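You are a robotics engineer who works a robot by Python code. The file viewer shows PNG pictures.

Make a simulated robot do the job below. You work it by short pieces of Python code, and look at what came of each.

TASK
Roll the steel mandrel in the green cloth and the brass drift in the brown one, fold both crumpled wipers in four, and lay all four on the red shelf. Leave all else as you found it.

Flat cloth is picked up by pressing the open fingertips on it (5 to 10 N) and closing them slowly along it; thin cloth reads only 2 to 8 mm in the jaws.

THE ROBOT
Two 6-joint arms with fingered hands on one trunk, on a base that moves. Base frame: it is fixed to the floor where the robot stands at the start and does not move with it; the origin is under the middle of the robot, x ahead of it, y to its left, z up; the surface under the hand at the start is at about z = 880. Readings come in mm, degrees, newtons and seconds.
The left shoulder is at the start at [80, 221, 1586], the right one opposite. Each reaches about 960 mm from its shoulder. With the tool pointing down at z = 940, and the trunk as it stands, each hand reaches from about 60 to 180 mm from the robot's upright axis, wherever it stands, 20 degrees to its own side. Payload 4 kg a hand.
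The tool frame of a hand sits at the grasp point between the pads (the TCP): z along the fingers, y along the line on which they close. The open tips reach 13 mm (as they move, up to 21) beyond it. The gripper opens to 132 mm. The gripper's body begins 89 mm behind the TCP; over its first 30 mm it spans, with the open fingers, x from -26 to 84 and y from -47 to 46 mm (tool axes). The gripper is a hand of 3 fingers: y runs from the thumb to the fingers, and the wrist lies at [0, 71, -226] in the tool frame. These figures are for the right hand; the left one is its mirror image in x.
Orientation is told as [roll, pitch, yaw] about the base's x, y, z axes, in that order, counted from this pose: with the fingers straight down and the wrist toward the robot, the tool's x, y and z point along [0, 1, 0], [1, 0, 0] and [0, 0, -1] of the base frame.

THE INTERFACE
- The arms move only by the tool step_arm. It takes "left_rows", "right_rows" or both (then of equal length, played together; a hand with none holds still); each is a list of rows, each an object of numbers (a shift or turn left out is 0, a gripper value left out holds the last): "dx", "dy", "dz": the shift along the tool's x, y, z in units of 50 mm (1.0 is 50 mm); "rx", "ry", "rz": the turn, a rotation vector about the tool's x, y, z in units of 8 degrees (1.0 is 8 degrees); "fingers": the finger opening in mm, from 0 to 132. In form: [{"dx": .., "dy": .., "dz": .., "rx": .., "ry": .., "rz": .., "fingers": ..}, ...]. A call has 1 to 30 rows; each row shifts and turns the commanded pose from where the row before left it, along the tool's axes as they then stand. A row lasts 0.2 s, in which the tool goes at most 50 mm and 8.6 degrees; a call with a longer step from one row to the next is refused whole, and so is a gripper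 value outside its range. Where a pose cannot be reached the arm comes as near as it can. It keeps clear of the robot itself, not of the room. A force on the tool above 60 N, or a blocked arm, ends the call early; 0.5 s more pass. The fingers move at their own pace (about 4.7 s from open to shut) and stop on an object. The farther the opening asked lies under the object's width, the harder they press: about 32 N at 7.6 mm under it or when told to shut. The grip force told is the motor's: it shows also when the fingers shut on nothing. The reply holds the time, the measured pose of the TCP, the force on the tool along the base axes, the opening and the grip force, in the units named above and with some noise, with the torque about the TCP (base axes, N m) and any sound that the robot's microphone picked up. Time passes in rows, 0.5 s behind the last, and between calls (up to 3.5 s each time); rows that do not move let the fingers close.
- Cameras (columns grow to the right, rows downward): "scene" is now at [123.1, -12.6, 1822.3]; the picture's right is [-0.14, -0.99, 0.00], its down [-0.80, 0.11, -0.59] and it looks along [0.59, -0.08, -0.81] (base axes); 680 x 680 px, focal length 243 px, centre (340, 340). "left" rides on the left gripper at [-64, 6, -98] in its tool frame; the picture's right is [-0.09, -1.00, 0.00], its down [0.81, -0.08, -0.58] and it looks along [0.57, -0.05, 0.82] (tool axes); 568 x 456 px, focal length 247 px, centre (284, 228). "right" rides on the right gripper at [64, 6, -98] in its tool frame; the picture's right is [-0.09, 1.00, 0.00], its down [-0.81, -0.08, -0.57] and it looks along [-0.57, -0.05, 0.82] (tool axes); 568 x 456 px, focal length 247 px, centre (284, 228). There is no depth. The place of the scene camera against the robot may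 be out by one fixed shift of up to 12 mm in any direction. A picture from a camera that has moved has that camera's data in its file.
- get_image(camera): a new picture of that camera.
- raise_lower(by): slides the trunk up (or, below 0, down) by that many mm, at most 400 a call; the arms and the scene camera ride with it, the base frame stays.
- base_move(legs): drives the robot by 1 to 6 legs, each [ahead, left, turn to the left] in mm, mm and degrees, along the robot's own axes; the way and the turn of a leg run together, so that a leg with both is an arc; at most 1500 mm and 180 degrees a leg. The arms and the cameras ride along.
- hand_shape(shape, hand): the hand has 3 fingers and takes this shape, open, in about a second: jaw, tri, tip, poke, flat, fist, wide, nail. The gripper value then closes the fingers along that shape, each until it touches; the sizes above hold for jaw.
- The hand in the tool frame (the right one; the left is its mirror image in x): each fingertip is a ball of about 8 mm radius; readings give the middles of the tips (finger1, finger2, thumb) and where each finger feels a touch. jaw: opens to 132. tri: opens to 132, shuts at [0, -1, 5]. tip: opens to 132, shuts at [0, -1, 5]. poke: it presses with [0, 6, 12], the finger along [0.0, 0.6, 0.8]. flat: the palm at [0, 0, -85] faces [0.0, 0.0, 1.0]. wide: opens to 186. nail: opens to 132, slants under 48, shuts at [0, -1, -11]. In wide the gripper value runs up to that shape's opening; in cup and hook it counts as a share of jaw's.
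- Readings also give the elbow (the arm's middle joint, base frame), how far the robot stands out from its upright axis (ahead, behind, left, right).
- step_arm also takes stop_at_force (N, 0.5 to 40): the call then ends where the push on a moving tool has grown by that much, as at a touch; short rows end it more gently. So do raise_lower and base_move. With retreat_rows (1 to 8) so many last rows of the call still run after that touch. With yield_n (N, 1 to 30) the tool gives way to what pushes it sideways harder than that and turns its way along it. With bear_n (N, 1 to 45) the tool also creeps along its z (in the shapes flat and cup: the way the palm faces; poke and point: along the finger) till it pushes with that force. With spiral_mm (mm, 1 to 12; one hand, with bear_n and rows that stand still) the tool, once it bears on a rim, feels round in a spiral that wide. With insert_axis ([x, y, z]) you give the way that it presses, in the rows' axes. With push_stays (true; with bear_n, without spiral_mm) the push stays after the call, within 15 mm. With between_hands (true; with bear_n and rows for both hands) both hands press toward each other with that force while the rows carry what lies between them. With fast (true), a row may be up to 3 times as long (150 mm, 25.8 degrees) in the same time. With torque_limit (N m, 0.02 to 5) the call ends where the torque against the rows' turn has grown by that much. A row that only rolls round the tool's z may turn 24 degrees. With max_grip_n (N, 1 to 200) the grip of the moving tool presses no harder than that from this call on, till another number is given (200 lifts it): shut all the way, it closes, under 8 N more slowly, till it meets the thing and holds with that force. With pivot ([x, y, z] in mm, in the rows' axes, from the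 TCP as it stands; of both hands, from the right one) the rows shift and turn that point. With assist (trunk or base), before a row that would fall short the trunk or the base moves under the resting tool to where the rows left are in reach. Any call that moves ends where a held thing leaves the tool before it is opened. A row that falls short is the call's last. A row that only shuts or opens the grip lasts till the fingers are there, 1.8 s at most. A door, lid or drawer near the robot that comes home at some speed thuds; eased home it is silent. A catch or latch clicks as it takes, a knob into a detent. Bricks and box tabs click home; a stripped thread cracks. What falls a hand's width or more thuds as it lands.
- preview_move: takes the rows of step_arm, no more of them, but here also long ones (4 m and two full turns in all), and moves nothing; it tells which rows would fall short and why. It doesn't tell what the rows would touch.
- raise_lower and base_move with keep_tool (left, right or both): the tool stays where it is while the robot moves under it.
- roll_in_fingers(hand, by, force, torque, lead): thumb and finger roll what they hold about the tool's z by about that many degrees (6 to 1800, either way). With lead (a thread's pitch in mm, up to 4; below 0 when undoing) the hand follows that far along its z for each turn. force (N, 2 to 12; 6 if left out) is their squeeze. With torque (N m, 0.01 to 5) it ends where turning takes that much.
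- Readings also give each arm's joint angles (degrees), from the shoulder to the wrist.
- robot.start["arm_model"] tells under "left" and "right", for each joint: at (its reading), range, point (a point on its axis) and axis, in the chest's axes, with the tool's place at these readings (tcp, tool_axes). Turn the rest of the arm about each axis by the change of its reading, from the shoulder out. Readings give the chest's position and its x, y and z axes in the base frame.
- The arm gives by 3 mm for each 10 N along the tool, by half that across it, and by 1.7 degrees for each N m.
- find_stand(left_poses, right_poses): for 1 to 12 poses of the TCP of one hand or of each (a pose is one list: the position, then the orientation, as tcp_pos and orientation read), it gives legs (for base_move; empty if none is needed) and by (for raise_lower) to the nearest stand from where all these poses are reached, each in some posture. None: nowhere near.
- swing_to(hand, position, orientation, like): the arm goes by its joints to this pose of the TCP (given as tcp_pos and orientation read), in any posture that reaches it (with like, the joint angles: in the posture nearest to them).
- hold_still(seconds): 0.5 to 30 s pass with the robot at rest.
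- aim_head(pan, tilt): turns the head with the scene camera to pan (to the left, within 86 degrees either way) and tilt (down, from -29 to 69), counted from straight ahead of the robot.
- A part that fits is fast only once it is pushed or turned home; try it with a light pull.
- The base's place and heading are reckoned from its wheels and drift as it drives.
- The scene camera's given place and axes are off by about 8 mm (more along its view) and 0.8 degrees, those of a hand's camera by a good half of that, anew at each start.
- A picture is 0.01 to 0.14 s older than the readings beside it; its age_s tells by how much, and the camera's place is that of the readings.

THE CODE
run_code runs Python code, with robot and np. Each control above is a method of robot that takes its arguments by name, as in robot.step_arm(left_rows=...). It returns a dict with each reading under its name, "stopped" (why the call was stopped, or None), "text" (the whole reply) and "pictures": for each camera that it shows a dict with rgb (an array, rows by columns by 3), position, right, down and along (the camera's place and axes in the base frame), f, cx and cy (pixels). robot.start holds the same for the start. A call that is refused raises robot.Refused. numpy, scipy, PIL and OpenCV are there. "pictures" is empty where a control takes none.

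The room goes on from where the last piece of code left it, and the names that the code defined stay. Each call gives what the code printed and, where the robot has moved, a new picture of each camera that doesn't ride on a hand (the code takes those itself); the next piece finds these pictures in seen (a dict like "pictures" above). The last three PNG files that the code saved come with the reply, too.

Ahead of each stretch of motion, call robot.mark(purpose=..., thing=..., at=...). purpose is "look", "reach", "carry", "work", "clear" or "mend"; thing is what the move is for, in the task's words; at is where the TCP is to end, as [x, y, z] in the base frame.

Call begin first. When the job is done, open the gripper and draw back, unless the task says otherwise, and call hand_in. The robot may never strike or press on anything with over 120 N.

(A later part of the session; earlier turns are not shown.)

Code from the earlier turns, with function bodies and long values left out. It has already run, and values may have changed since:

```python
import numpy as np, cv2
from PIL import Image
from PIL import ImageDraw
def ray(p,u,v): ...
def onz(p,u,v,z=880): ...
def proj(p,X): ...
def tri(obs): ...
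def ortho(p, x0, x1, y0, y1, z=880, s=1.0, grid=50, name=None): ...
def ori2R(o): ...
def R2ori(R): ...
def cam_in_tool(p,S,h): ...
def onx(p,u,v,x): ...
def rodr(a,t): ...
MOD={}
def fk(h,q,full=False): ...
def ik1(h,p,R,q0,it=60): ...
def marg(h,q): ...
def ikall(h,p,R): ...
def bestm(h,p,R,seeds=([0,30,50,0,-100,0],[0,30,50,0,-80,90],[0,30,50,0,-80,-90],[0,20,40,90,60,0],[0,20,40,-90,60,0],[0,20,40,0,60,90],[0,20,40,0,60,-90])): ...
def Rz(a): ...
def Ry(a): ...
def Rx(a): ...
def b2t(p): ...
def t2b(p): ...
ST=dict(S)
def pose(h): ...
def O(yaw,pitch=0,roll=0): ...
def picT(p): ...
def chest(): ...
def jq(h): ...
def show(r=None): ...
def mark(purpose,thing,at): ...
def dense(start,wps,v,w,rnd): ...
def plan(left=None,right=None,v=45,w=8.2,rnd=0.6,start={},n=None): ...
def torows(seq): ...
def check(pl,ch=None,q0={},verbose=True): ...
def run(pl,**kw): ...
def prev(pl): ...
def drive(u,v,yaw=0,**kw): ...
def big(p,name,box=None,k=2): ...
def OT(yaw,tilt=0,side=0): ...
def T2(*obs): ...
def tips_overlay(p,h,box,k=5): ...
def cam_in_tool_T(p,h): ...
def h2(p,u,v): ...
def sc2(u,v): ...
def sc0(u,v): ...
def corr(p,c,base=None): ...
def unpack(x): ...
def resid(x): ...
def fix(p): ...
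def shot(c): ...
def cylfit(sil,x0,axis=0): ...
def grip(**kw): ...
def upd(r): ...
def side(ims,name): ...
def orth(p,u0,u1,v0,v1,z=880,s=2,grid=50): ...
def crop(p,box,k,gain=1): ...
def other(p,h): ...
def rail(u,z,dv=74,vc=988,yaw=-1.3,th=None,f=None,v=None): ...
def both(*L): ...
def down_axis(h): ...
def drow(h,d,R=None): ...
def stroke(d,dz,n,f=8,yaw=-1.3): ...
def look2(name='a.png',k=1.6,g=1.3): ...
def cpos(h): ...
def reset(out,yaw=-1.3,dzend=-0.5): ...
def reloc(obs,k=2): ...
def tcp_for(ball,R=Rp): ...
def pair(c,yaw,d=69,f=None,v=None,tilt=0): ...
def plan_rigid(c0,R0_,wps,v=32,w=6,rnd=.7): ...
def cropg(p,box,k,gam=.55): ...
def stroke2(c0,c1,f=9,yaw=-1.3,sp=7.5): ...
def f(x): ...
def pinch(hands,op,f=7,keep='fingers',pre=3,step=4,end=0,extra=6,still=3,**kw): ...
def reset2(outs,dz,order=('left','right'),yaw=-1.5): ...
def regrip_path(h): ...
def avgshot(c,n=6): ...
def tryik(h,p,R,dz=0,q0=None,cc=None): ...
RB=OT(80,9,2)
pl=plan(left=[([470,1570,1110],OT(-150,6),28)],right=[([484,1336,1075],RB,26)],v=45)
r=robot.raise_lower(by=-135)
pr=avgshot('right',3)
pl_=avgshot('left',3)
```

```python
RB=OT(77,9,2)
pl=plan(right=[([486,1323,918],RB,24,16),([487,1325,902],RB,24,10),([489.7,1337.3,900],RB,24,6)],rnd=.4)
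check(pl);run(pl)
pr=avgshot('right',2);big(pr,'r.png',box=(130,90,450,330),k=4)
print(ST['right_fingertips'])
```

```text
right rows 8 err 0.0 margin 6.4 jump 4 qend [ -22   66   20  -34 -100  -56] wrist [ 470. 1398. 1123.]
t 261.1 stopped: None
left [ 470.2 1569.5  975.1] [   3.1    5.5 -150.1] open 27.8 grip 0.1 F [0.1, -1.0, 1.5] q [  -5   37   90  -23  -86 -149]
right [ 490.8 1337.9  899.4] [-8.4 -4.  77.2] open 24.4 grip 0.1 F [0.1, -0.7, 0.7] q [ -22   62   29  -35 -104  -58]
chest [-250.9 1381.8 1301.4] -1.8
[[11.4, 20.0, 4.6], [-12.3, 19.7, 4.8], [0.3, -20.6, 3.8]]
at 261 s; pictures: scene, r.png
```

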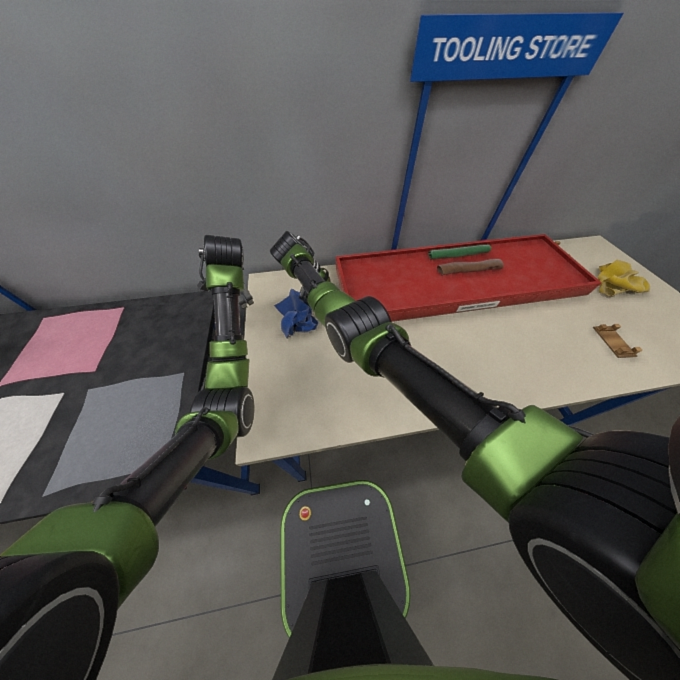

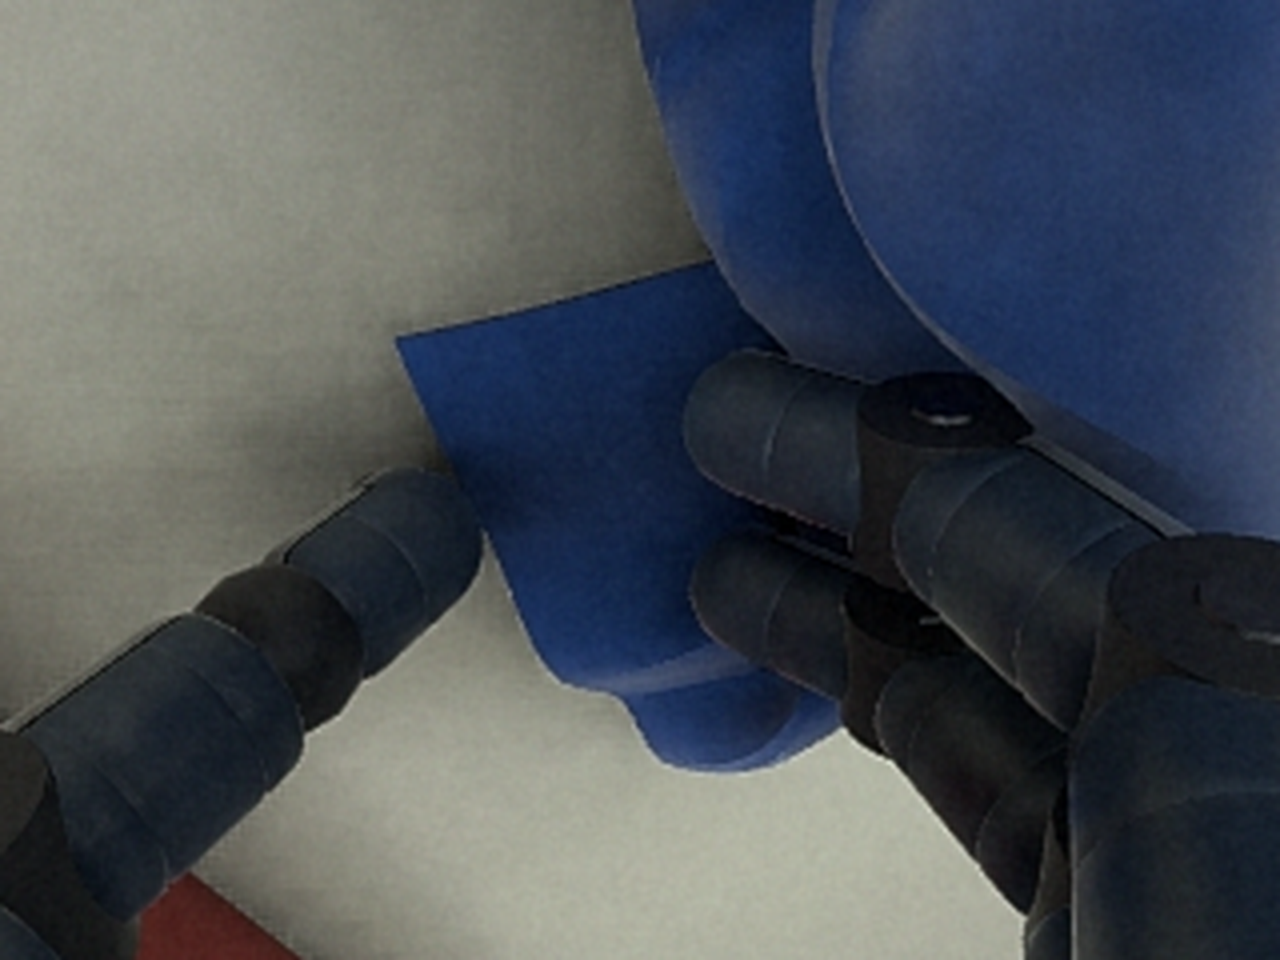

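```python
def tips(h):
    p,R=pose(h);return [p+R@np.array(t) for t in ST[h+'_fingertips']]
for a,b in((398,338),(450,462),(510,592),(545,670),(712,260)): print(np.round(onz(pr,130+a/4,90+b/4,882.5),1))
print(np.round(tips('right'),1))
def overlay(p,h,u0,u1,v0,v1,z=882.5,s=6,grid=10,pts=None):
    im=orth(p,u0,u1,v0,v1,z,s,grid=grid).convert('RGB');d=ImageDraw.Draw(im)
    for t in (tips(h) if pts is None else pts):
        x,y=(v1-t[1])*s,(u1-t[0])*s;d.ellipse([x-8*s,y-8*s,x+8*s,y+8*s],outline=(255,255,0));d.ellipse([x-2,y-2,x+2,y+2],fill=(255,0,0))
    return im
overlay(pr,'right',440,560,1290,1410,s=7).save('a.png')
```

```text
[ 468.6 1325.   882.5]
[ 486.4 1323.1  882.5]
[ 510.3 1321.3  882.5]
[ 527.8 1319.9  882.5]
[ 472.  1360.4  882.5]
[[ 485.  1360.2  894.6]
 [ 507.8 1354.4  897.8]
 [ 486.6 1318.1  894.2]]
at 261 s; pictures: a.png
```

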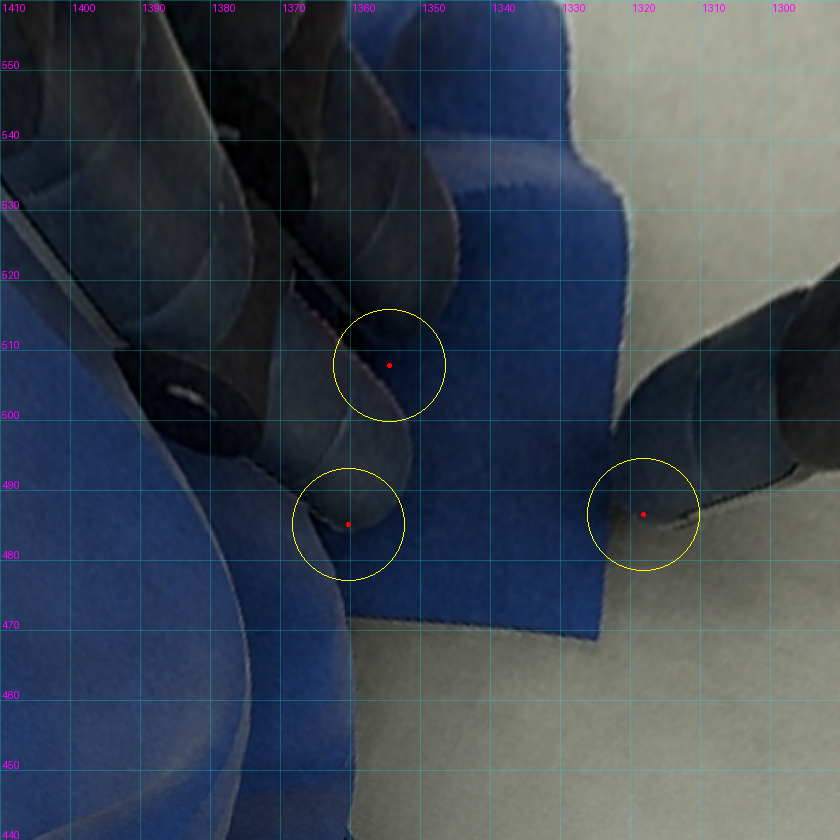

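```python
r=robot.step_arm(right_rows=[{'dy':5.5/50,'fingers':21},{}]);upd(r)
print(np.round(tips('right'),1))
pinch(['right'],21,pre=4)
pr=avgshot('right',2);big(pr,'r.png',box=(130,90,450,330),k=4)
```

```text
[[ 485.9 1363.6  894. ]
 [ 508.4 1357.7  897.7]
 [ 488.6 1324.5  894.1]]
t 263.1 stopped: None
left [ 469.3 1569.1  975.6] [   3.1    5.5 -150.1] open 27.8 grip 0.1 F [0.5, -0.7, 0.8] q [  -5   37   89  -23  -86 -149]
right [ 493.2 1342.6  896.1] [-8.5 -3.8 77.1] open 20.8 grip 0.1 F [-1.7, -0.9, 11.3] q [-22  68  18 -34 -99 -54]
chest [-252.7 1381.8 1301.6] -1.8
right tips [[11.9, 19.1, 4.9], [-12.1, 19.4, 6.0], [0.0, -19.3, 4.3]] touch [None, None, [4.3, -20.3, 14.5]]
at 263 s; pictures: scene, r.png
```

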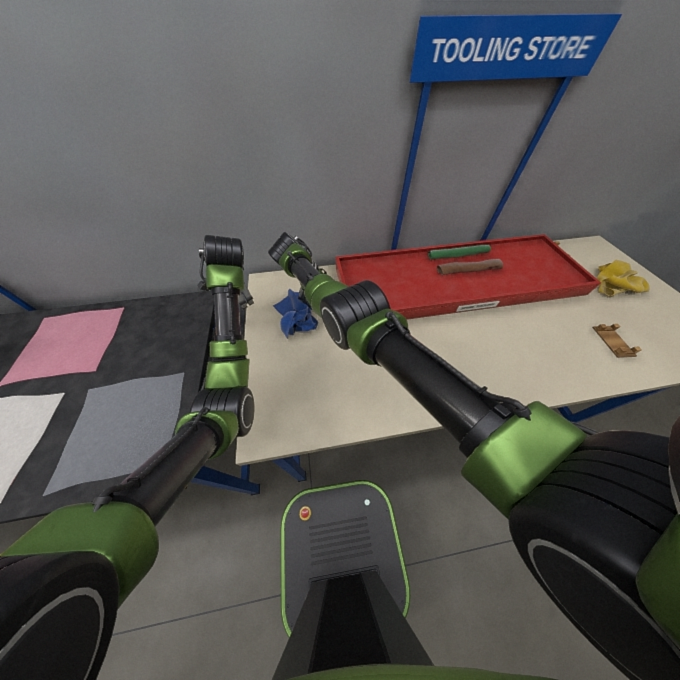

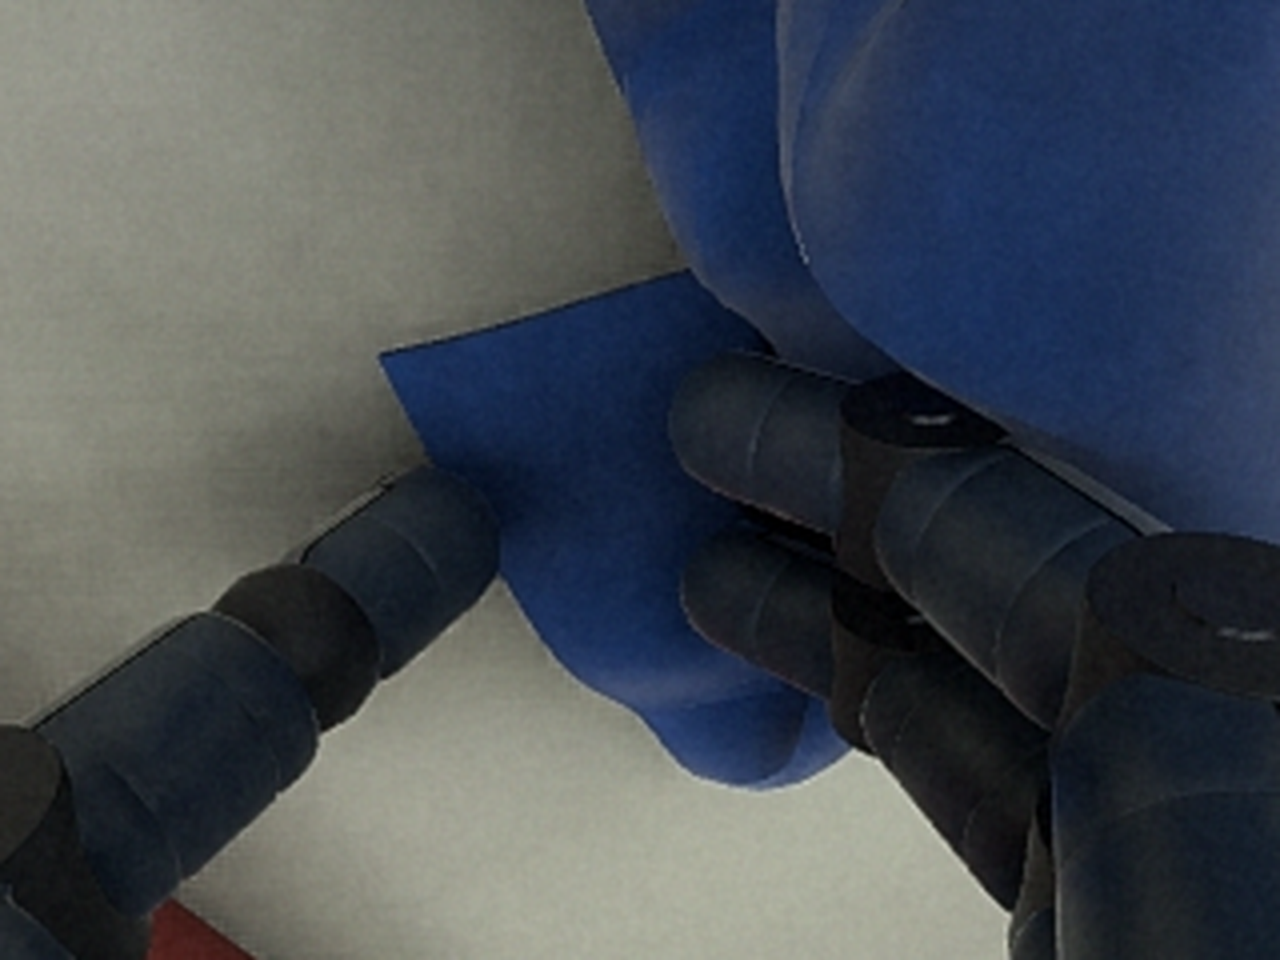

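```python
import gc
print(ST['text'][:1500])
print([ (k,ST[k]) for k in ST if 'row' in k or 'short' in k])
cands=[o for o in gc.get_objects() if isinstance(o,dict) and o.get('clock')==263.1 and 'text' in o]
for o in cands[:3]: print('----',o['text'][:1200])
```

```text
taken
[('stopped in row 8 (right hand)', "the force on the tool changed by as much as was asked; the commanded pose now lies on the row's line, as far along as the tool got"), ('stopped in row 6 (left hand)', "the force on the tool changed by as much as was asked; the commanded pose now lies on the row's line, as far along as the tool got"), ('stopped in row 6 (right hand)', "the force on the tool changed by as much as was asked; the commanded pose now lies on the row's line, as far along as the tool got")]
---- taken
---- taken
---- taken
at 263 s; pictures: none, as the robot has not moved
```

```python
print({k:v for k,v in ST.items() if k not in('pictures','arm_model')})
r=robot.preview_move(right_rows=[{'dz':.04}]*2+[{'dy':.04}]*8);print(r['text'])
```

```text
{'stopped': None, 'text': 'taken', 'clock': 263.1, 'left_tcp_pos': [1094.7, 1104.7, 975.6], 'left_orientation': [3.1, 5.5, -154.8], 'left_wrist_force': [0.5, -0.7, 0.8], 'left_torque': [0.17, 0.09, 0.03], 'left_opening': 27.8, 'left_grasp_force': 0.1, 'left_shape': 'jaw', 'left_fingertips': [[-11.5, 22.6, 5.4], [11.7, 21.7, 5.7], [0.1, -23.2, 4.0]], 'left_joint angles': [-5.0, 36.7, 0.0, 89.4, -23.2, -85.9, -149.2], 'left_elbow': [711.0, 1136.0, 1024.0], 'right_tcp_pos': [1100.1, 877.0, 896.1], 'right_orientation': [-8.5, -3.8, 72.4], 'right_wrist_force': [-1.7, -0.9, 11.3], 'right_torque': [-0.07, 0.17, -0.01], 'right_opening': 20.8, 'right_grasp_force': 0.1, 'right_shape': 'jaw', 'right_fingertips': [[11.9, 19.1, 4.9], [-12.1, 19.4, 6.0], [0.0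, -19.3, 4.3]], 'right_joint angles': [-22.5, 67.5, 0.0, 17.5, -34.3, -99.2, -54.4], 'right_elbow': [758.0, 847.0, 1193.0], 'trunk travel left (down, up)': [-554.0, 286.0], 'robot x, y, heading': [358.1, 974.6, -6.3], 'stands out': [780.0, 290.0, 300.0, 310.0], 'chest position': [359.8, 976.8, 1301.6], 'chest axes': [[0.9935, -0.1135, -0.0025], [0.1135, 0.9935, -0.0005], [0.0025, 0.0003, 1.0]], 'head pan, tilt': [-8.2, 53.4], 'taken': '', "left joints allow a turn about the tool's z of": [20.0, -60.0], "right joints allow a turn about the tool's z of": [0.0, 0.0], 'stopped in row 8 (right hand)': "the force on the tool changed by as much as was asked; the commanded pose now lies on the row's line, as far along as the tool got", 'stopped in leg 1': 'the held thing left the tool; the commanded pose is now the measured one', 'stopped in row 6 (left hand)': "the force on the tool changed by as much as was asked; the commanded pose now lies on the row's line, as far along as the tool got", 'stopped in row 6 (right hand)': "the force on the tool changed by as much as was asked; the commanded pose now lies on the row's line, as far along as the tool got", 'right_touch': [None, None, [4.3, -20.3, 14.5]], 'right hand out of reach, approached as far as the arm can': 'row 3 (row 3: the arm is stretched; short by 0.0 mm and 0.0 degrees)'}
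right hand would fall short: row 3, 6, 9 (row 3: the arm is stretched; short by 4.0 mm and 0.0 degrees; the last pose is in reach with the trunk moved by -50.0 mm; with assist the robot looks for a place from which the rows are in reach)
right fingertips at the last pose, as now bent (base frame): [[1100.0, 915.0, 883.0], [1123.0, 907.0, 886.0], [1100.0, 875.0, 883.0]]
at 263 s; pictures: scene
```

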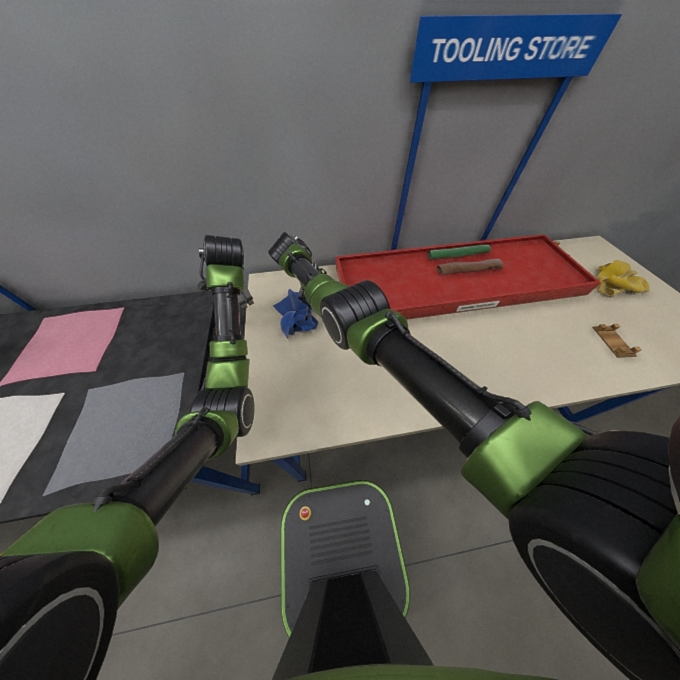

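```python
def show(r=None):
    if r is not None:
        upd(r);print('t',r.get('clock'),'stopped:',r.get('stopped'))
        for l in r['text'].split('\n'):
            if l.strip() and (l.split(':')[0] not in r or any(w in l for w in('reach','short','sound','heard','left the'))): print('  >',l)
    for h in('left','right'):
        p,R=pose(h);print(h,np.round(p,1),np.round(R2ori(R),1),'open',ST[h+'_opening'],'grip',ST[h+'_grasp_force'],'F',ST[h+'_wrist_force'],'q',np.round(jq(h)).astype(int))
    c,Rc=chest();print('chest',np.round(c,1),round(np.degrees(np.arctan2(Rc[1,0],Rc[0,0])),1))
n=6
rows=[{'dy':-21/n/2/50,'fingers':round(21*(1-(i+1)/n),1)} for i in range(n)]+[{'dy':-.03}]*2+[{}]
r=robot.step_arm(right_rows=rows,bear_n=8);show(r)
print(ST['right_fingertips'],ST.get('right_touch'))
pr=avgshot('right',2);big(pr,'r.png',box=(130,90,450,330),k=4)
```

```text
t 264.9 stopped: None
  > right hand out of reach, approached as far as the arm can: row 7 (row 7: joint 3 at its end (1 is at the shoulder); short by 1.0 mm and 0.0 degrees)
left [ 469.7 1569.6  975.4] [   3.1    5.5 -150.1] open 27.8 grip 0.0 F [-0.6, -0.3, 0.9] q [  -5   37   89  -23  -86 -149]
right [ 493.  1334.6  893.2] [-8.7 -3.8 76.8] open 10.3 grip 32.4 F [-0.1, 1.9, 8.8] q [ -22   64   24  -35 -102  -56]
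chest [-252.2 1382.3 1301.4] -1.8
[[11.8, 7.7, 2.0], [-12.5, 3.5, 0.6], [0.1, -2.7, -2.2]] None
at 265 s; pictures: scene, r.png
```

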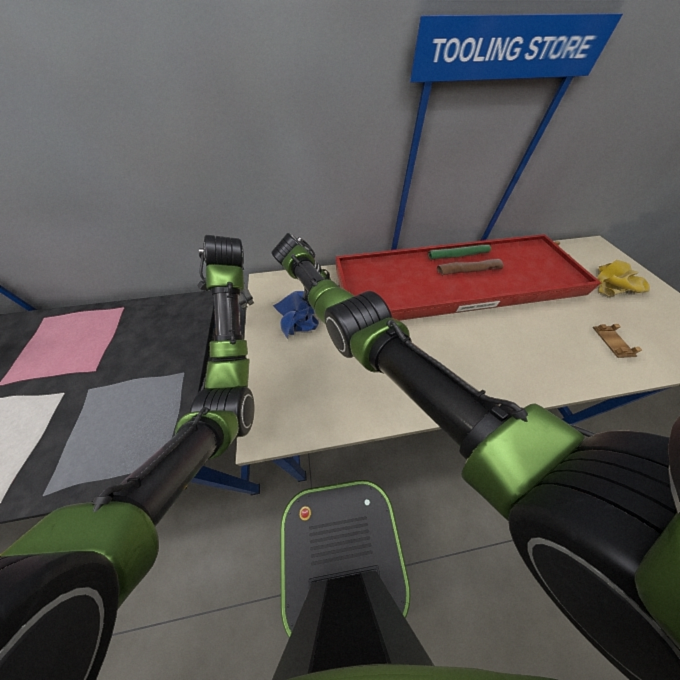

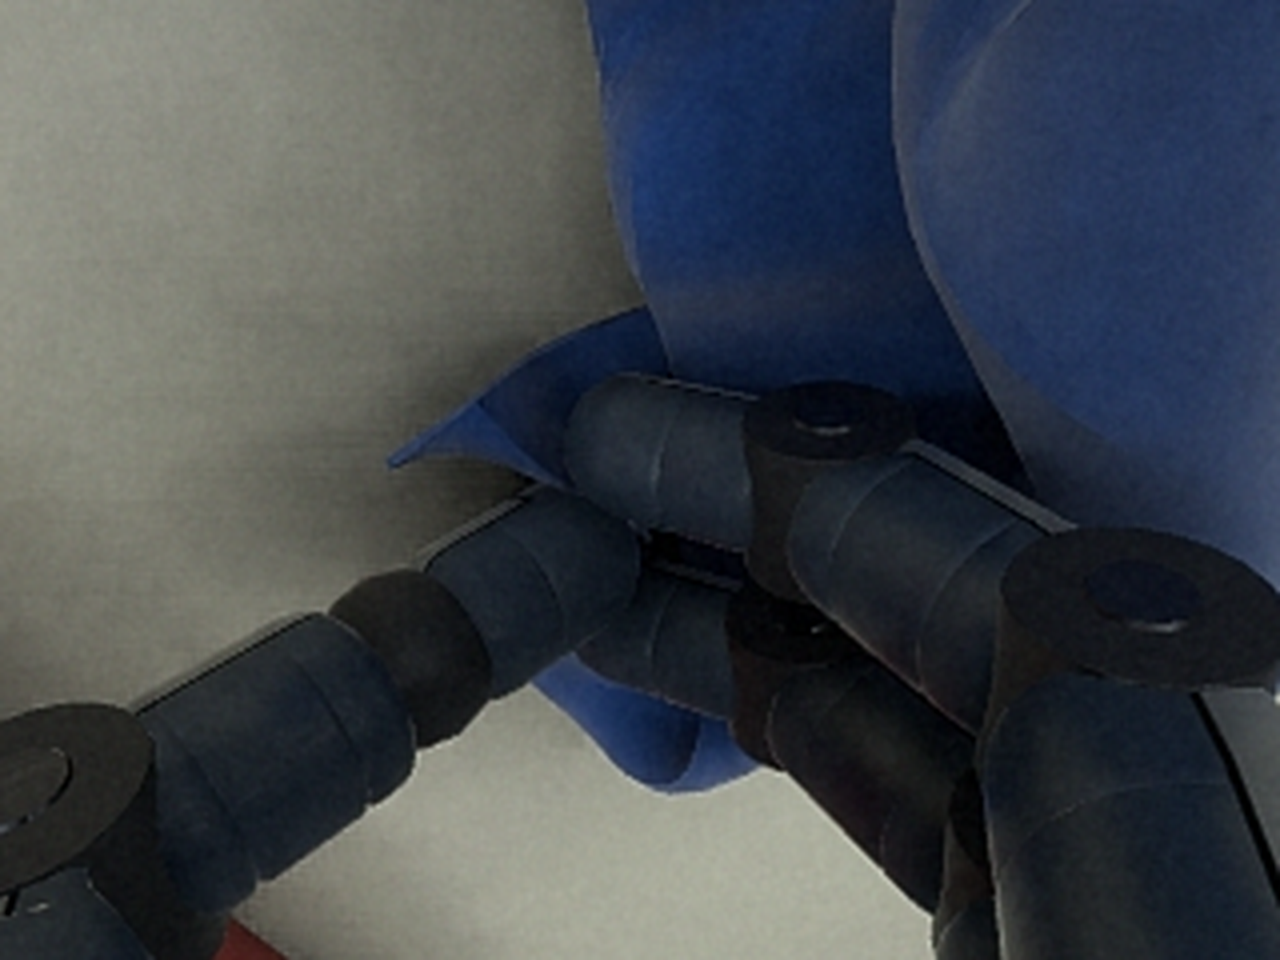

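```python
pl=plan(right=[([492,1318,915],OT(90,9,1),None,20),([495,1262,960],OT(160,8),None,30)],
        left=[([480,1555,965],OT(-150,5),24,5),([494,1480,935],OT(-150,2),24,14)])
check(pl)
mark('work','blue wiper',[495,1262,960])
run(pl)
pr=avgshot('right',2);pl_=avgshot('left',2)
side([crop(pr,(0,0,568,456),1.6,1.5),crop(pl_,(0,0,568,456),1.6,1.5)],'h.png')
overlay(pl_,'left',430,570,1400,1540,s=6).save('a.png')
```

```text
left rows 14 err 0.0 margin 23.3 jump 2 qend [ -13   44   69  -28  -81 -138] wrist [ 425. 1445. 1153.]
right rows 14 err 602.9 margin 0.0 jump 225 qend [-14  44  73 -22 -75 172] wrist [ 412. 1290. 1183.]
arm gap 147
t 268.8 stopped: None
left [ 494.9 1479.6  935.1] [   0.9    1.9 -149.7] open 25.1 grip 0.1 F [-0.3, 0.1, 0.8] q [ -13   43   72  -28  -82 -139]
right [ 492.1 1259.6  955.6] [ -3.    7.5 160. ] open 2.7 grip 14.6 F [-0.2, -0.1, -0.3] q [ -14   40   79  -22  -76 -150]
chest [-251.1 1381.1 1301.4] -1.8
at 269 s; pictures: scene, h.png, a.png
```

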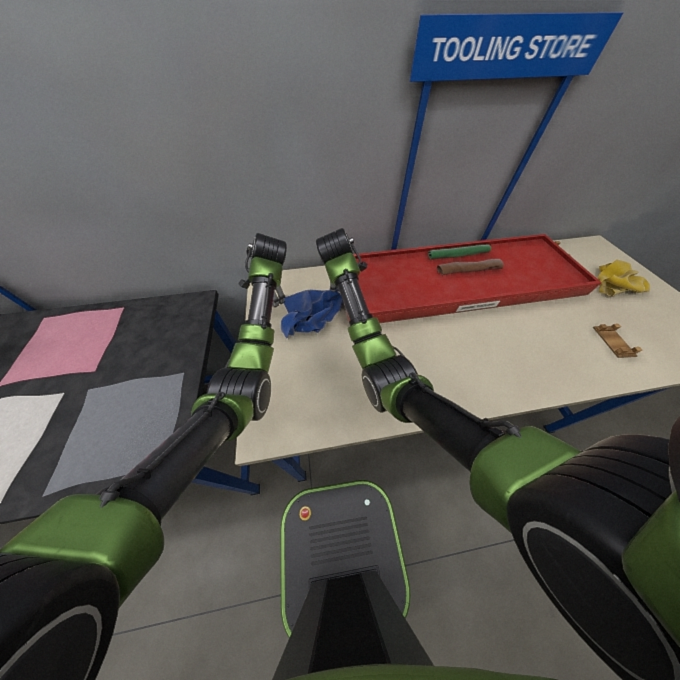

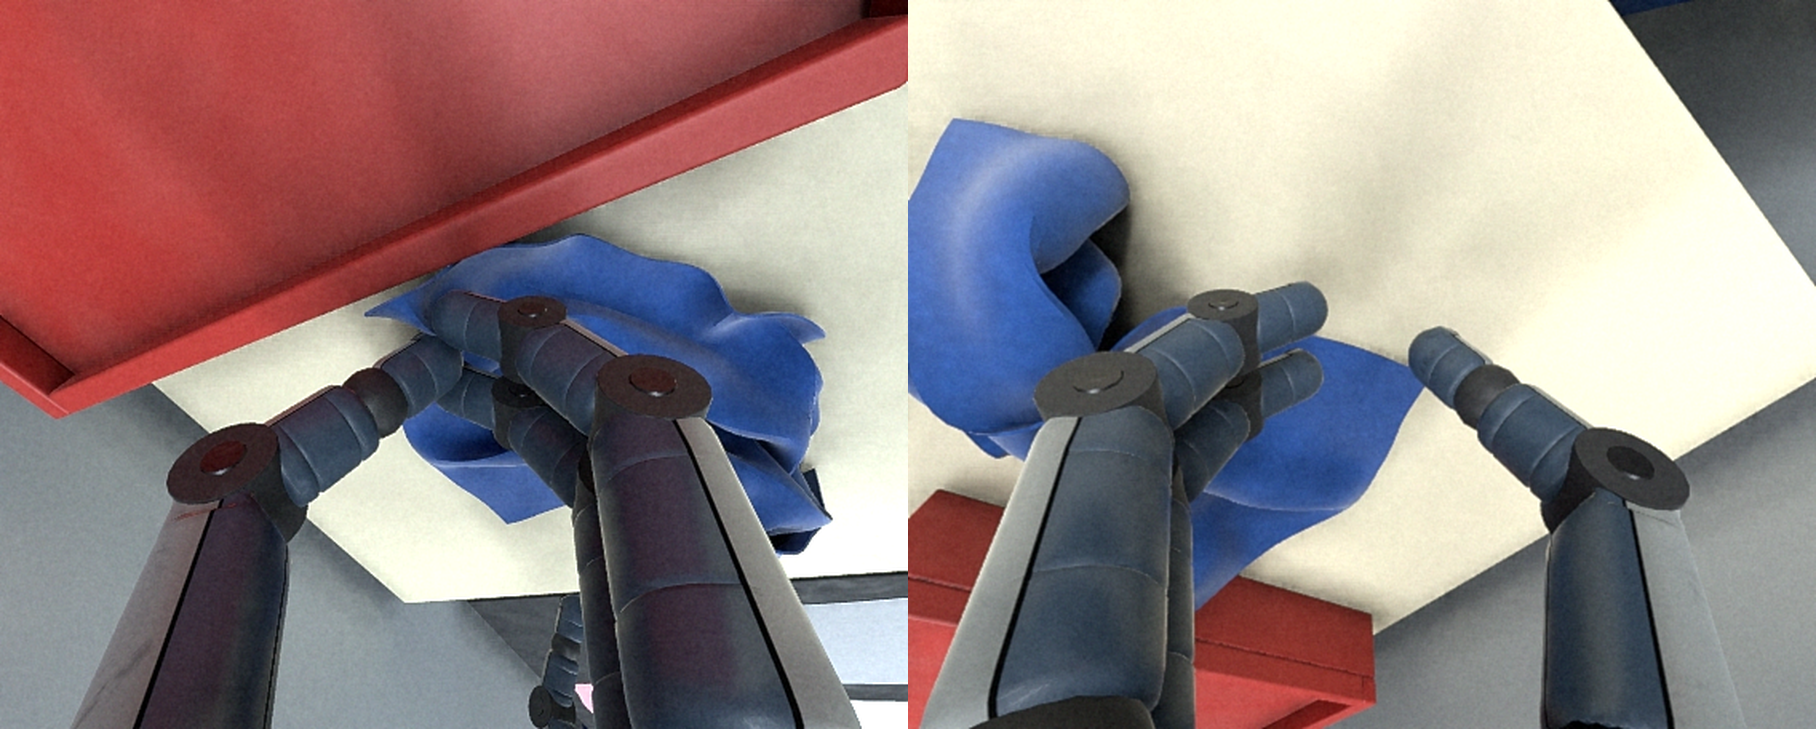

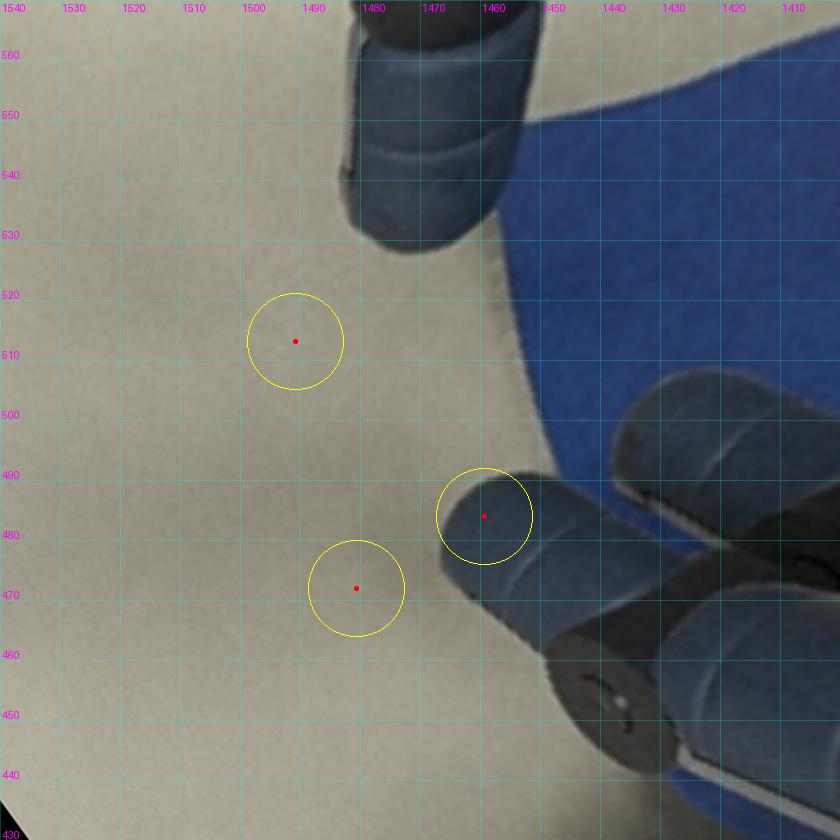

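```python
print(onz(pr,508/1.6,522/1.6,882.5))
RA=OT(-168,0)
pl=plan(left=[([522,1440,912],RA,23,22),([526,1438,901],RA,23,8)],rnd=.4)
check(pl);prev(pl)
mark('reach','blue wiper',[526,1438,896])
run(pl)
pl_=avgshot('left',2)
side([crop(pl_,(130,90,450,330),3,1.3),overlay(pl_,'left',470,590,1380,1500,s=6)],'a.png')
```

```text
[ 548.7 1456.9  882.5]
left rows 6 err 0.0 margin 21.1 jump 6 qend [ -14   49   53  -19  -67 -150] wrist [ 457. 1423. 1122.]
every row is in reach
left fingertips at the last pose, as now bent (base frame): [[1119.0, 979.0, 896.0], [1122.0, 955.0, 896.0], [1161.0, 972.0, 897.0]]
t 270.6 stopped: None
left [ 525.7 1438.3  900.5] [   0.    -0.4 -168. ] open 23.3 grip 0.1 F [-0.6, -0.7, 1.4] q [ -14   48   56  -19  -69 -151]
right [ 492.1 1259.7  955.5] [ -3.    7.5 160. ] open 2.7 grip 14.3 F [0.1, 0.1, -0.3] q [ -14   40   79  -22  -76 -150]
chest [-251.  1381.  1301.4] -1.8
at 271 s; pictures: scene, a.png
```

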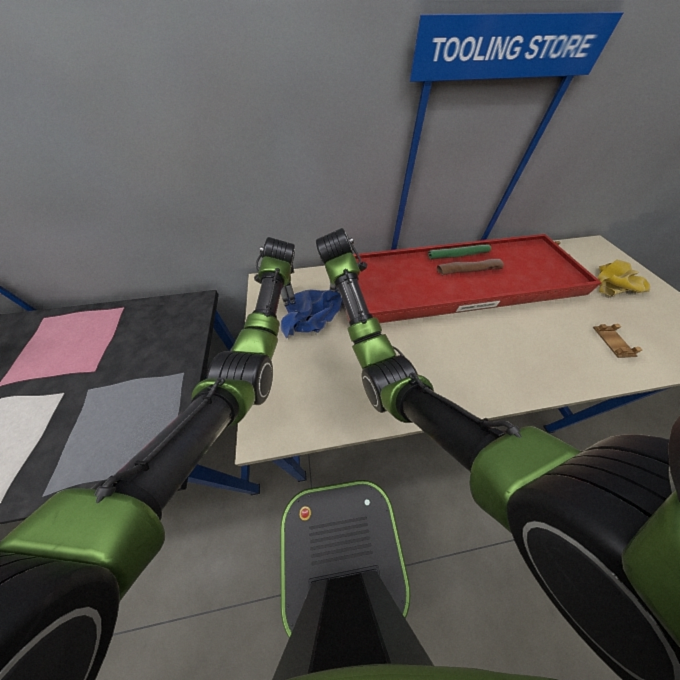

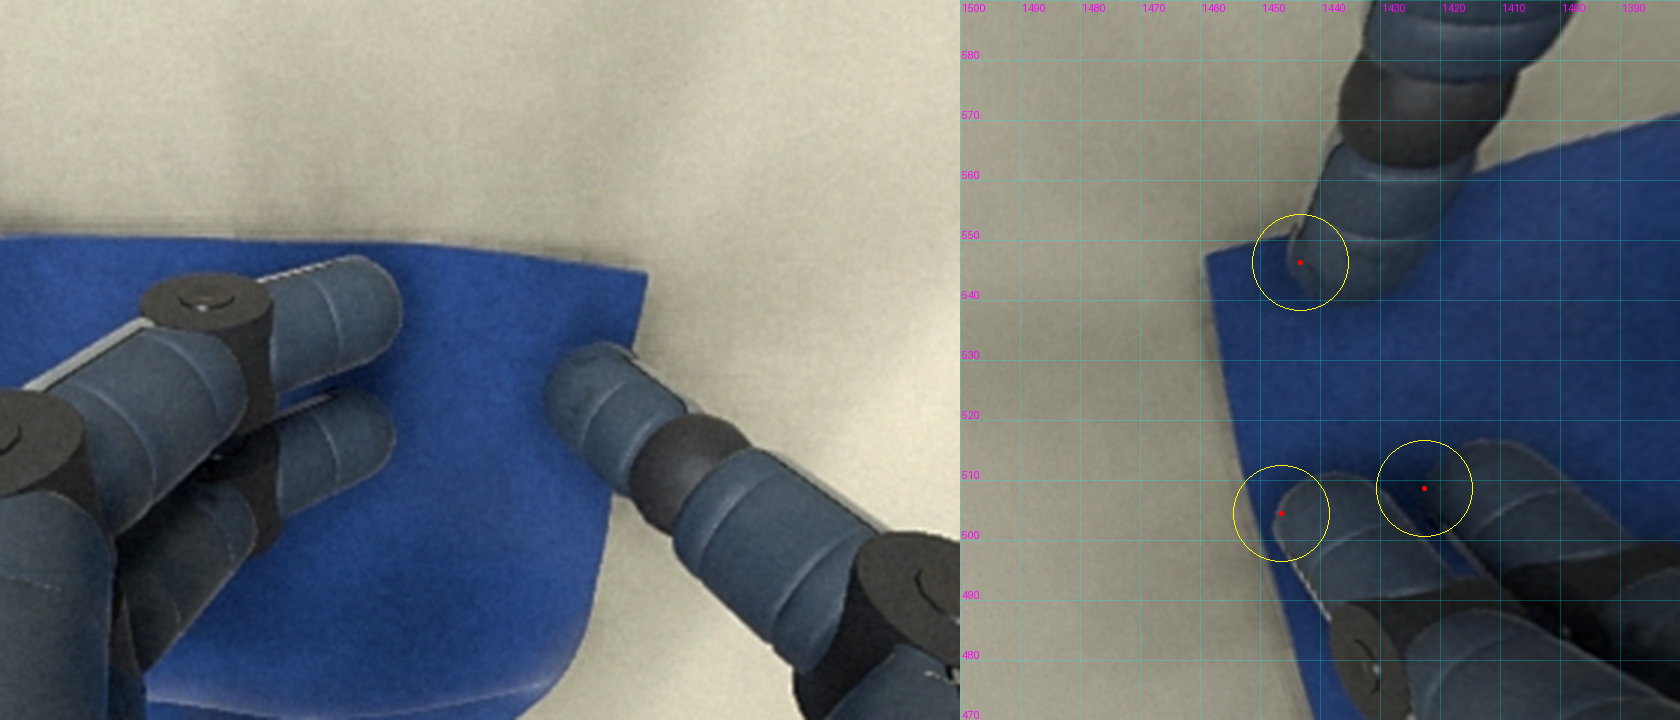

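```python
pinch(['left'],23,pre=4)
pl_=avgshot('left',2);crop(pl_,(130,90,450,330),3,1.3).save('a.png')
```

```text
t 273.6 stopped: None
left [ 509.7 1434.4  891.3] [   0.1   -0.1 -167.9] open 10.1 grip 32.2 F [2.1, -0.4, 7.4] q [ -15   45   60  -19  -70 -151]
right [ 491.9 1259.6  955.9] [ -3.    7.5 160. ] open 2.7 grip 14.7 F [-0.2, -0.2, 0.2] q [ -14   40   79  -22  -76 -150]
chest [-251.8 1381.  1301.4] -1.8
left tips [[-12.3, 5.3, 2.0], [12.4, 6.0, 1.6], [-0.2, -3.7, -2.5]] touch None
at 274 s; pictures: scene, a.png
```

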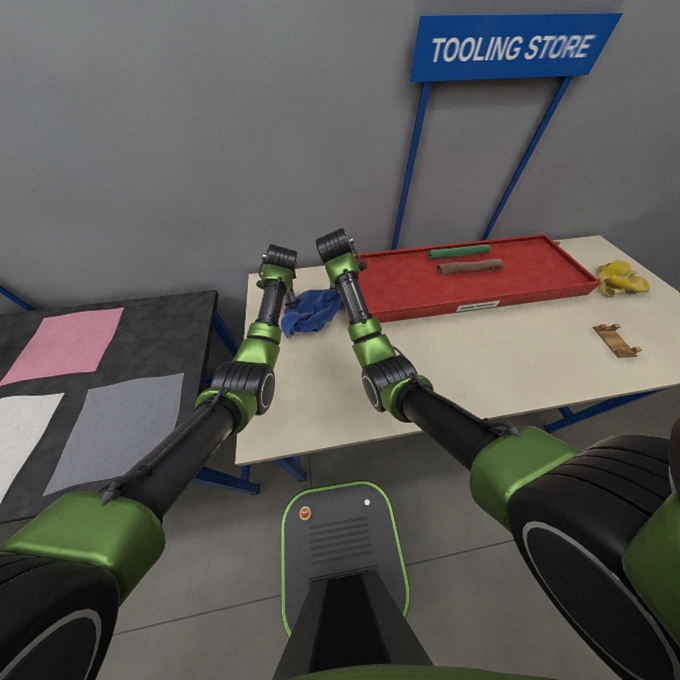

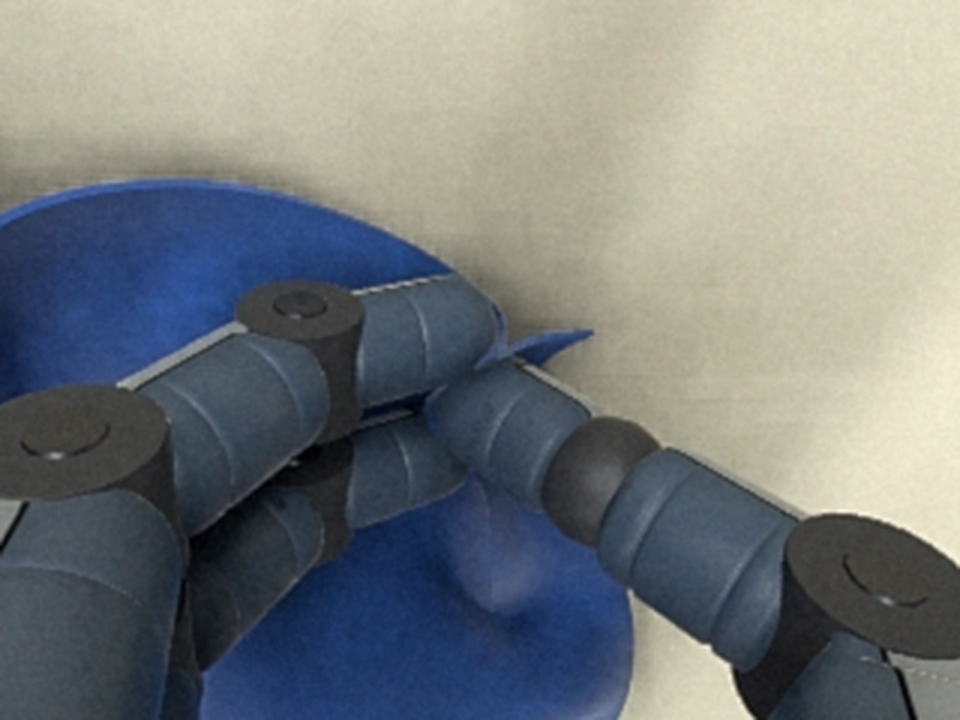

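```python
pl=plan(left=[([505,1440,925],OT(-168,2),None,20),([440,1515,1000],OT(-166,8),None,35)],
        right=[([490,1265,962],OT(162,8),None,6),([440,1285,1000],OT(172,8),None,25)])
check(pl)
mark('work','blue wiper',[440,1400,1280])
run(pl)
r=robot.raise_lower(by=280);show(r)
ps=avgshot('scene');crop(ps,(200,220,440,460),4,1.2).save('a.png')
look2('h.png')
```

```text
left rows 9 err 0.0 margin 11.9 jump 8 qend [  -9   34   98  -17  -86 -160] wrist [ 341. 1498. 1209.]
right rows 9 err 0.0 margin 10.2 jump 4 qend [ -16   36   93  -16  -84 -162] wrist [ 339. 1295. 1209.]
arm gap 147
t 276.1 stopped: None
left [ 438.9 1515.7  996.5] [   1.9    7.4 -165.9] open 7.9 grip 32.0 F [0.3, -1.2, 0.5] q [  -9   33   99  -17  -88 -160]
right [ 440.5 1285.7  999.7] [ -0.9   7.7 171.9] open 2.6 grip 15.1 F [-0.2, -0.1, 0.0] q [ -17   36   94  -16  -85 -162]
chest [-251.5 1381.3 1301.4] -1.8
t 280.0 stopped: None
left [ 438.6 1516.2 1275.5] [   1.9    7.5 -165.9] open 7.9 grip 32.2 F [0.1, -1.1, 0.3] q [  -9   33   99  -17  -87 -160]
right [ 440.2 1285.3 1278.6] [ -1.    7.7 171.9] open 2.6 grip 14.3 F [-0.5, -0.4, -0.3] q [ -17   36   94  -16  -85 -162]
chest [-251.1 1381.4 1581.7] -1.8
at 281 s; pictures: scene, a.png, h.png
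```

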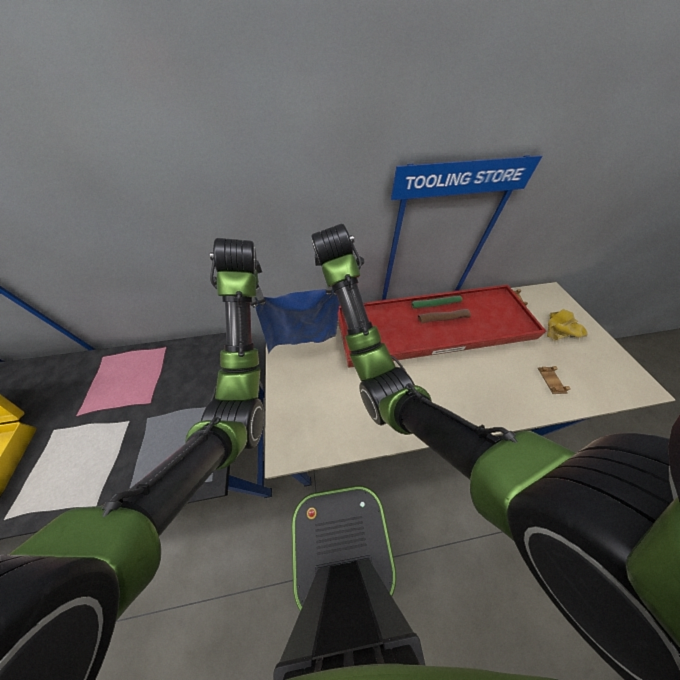

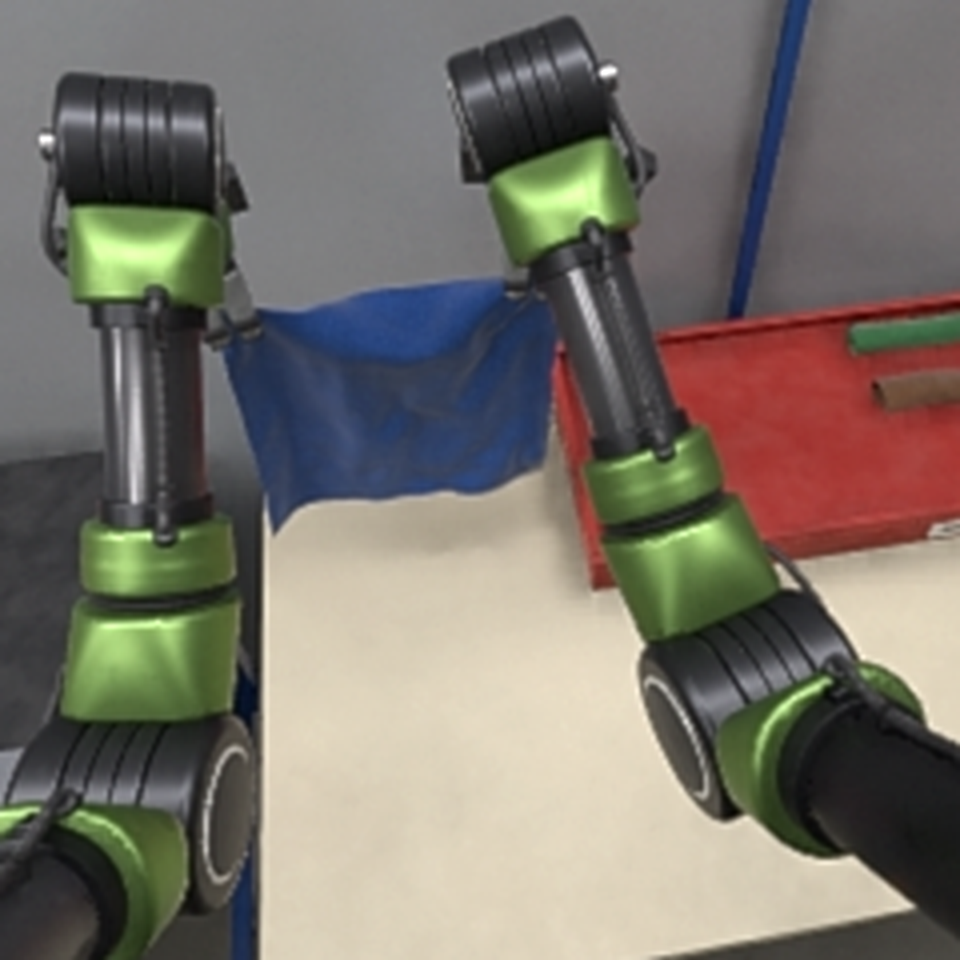

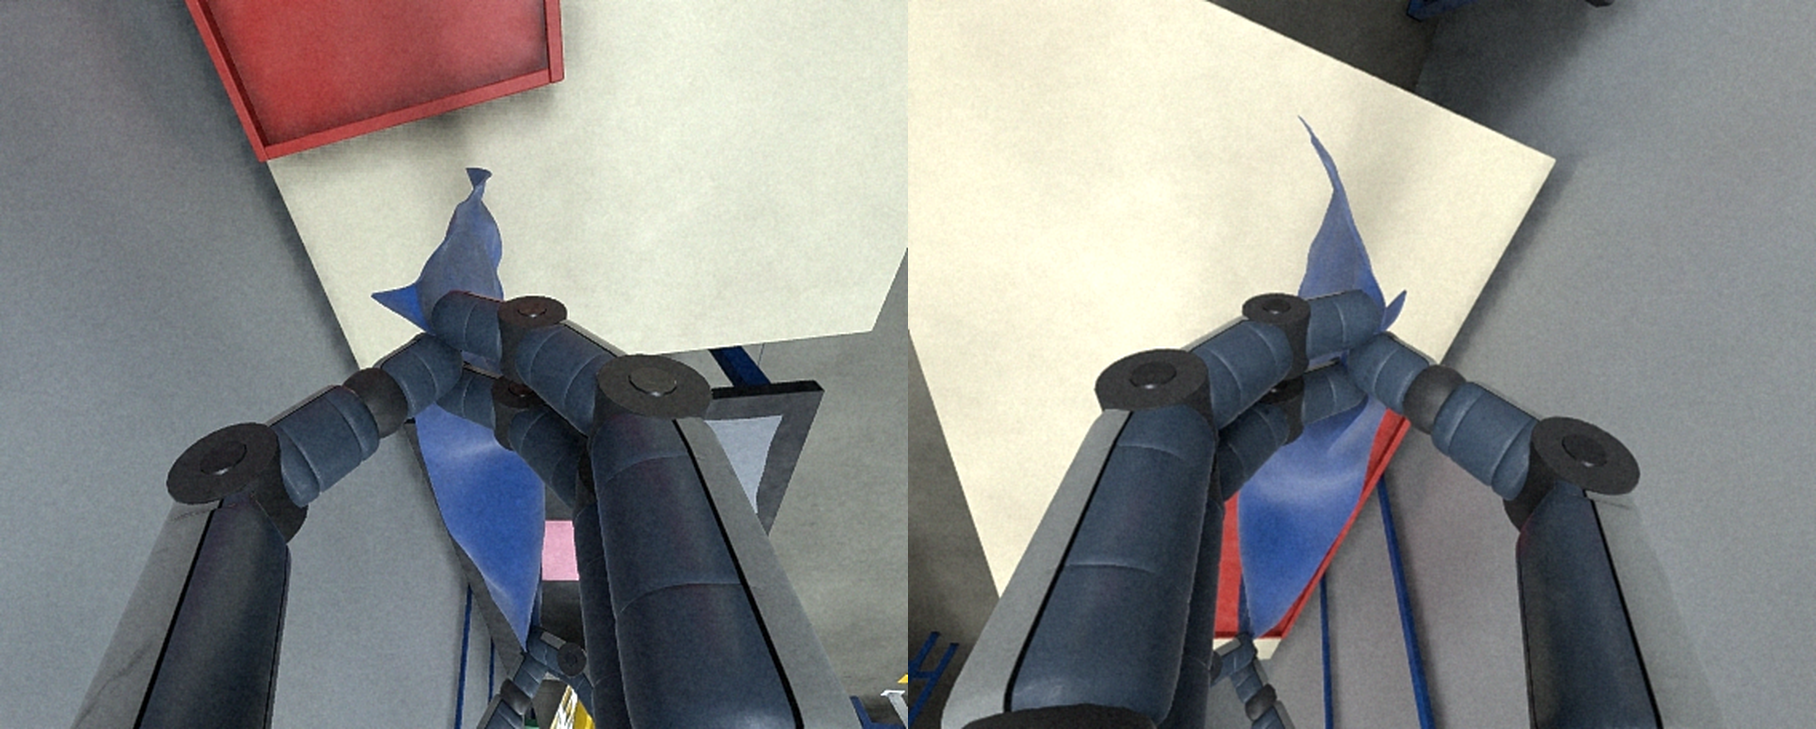

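```python
pr=avgshot('right',2);pl_=avgshot('left',2)
print(tri([(ps,268.75,353.25),(pl_,243.75,71.9)]))
print(tri([(ps,335.25,337),(pr,466/1.6,168/1.6)]),tri([(ps,335.25,337),(pr,492/1.6,172/1.6)]))
def planeview(p,u,v0,v1,z0,z1,s=2.5,grid=50):
    H=int((z1-z0)*s);W=int((v1-v0)*s);zs=z1-(np.arange(H)+.5)/s;vs=v1-(np.arange(W)+.5)/s
    Z,V=np.meshgrid(zs,vs,indexing='ij');X=np.stack([np.full_like(Z,u),V,Z],-1);uv=proj(p,X).astype(np.float32)
    im=Image.fromarray(cv2.remap(np.ascontiguousarray(p['rgb']),uv[...,0]-.5,uv[...,1]-.5,cv2.INTER_CUBIC));d=ImageDraw.Draw(im,'RGBA')
    for z in range(int(np.ceil(z0/grid))*grid,int(z1)+1,grid): d.line([(0,(z1-z)*s),(W,(z1-z)*s)],fill=(0,255,255,70));d.text((2,(z1-z)*s-11),str(z),fill=(255,0,255,255))
    for v in range(int(np.ceil(v0/grid))*grid,int(v1)+1,grid): d.line([((v1-v)*s,0),((v1-v)*s,H)],fill=(0,255,255,70));d.text(((v1-v)*s+2,2),str(v),fill=(255,0,255,255))
    return im
side([planeview(ps,440,1210,1590,920,1320),crop(pr,(220,80,360,230),6.6,1.2)],'a.png')
```

```text
(array([ 409.2, 1543.6, 1020.1]), [array([-0.2,  0.1]), array([0.2, 0.9])])
(array([ 463.9, 1280.5,  989.5]), [array([-0.5, -0.1]), array([ 0.3, -1.6])]) (array([ 440. , 1283.4, 1022.2]), [array([-0.4, -0.1]), array([ 0.3, -1.3])])
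at 281 s; pictures: a.png
```

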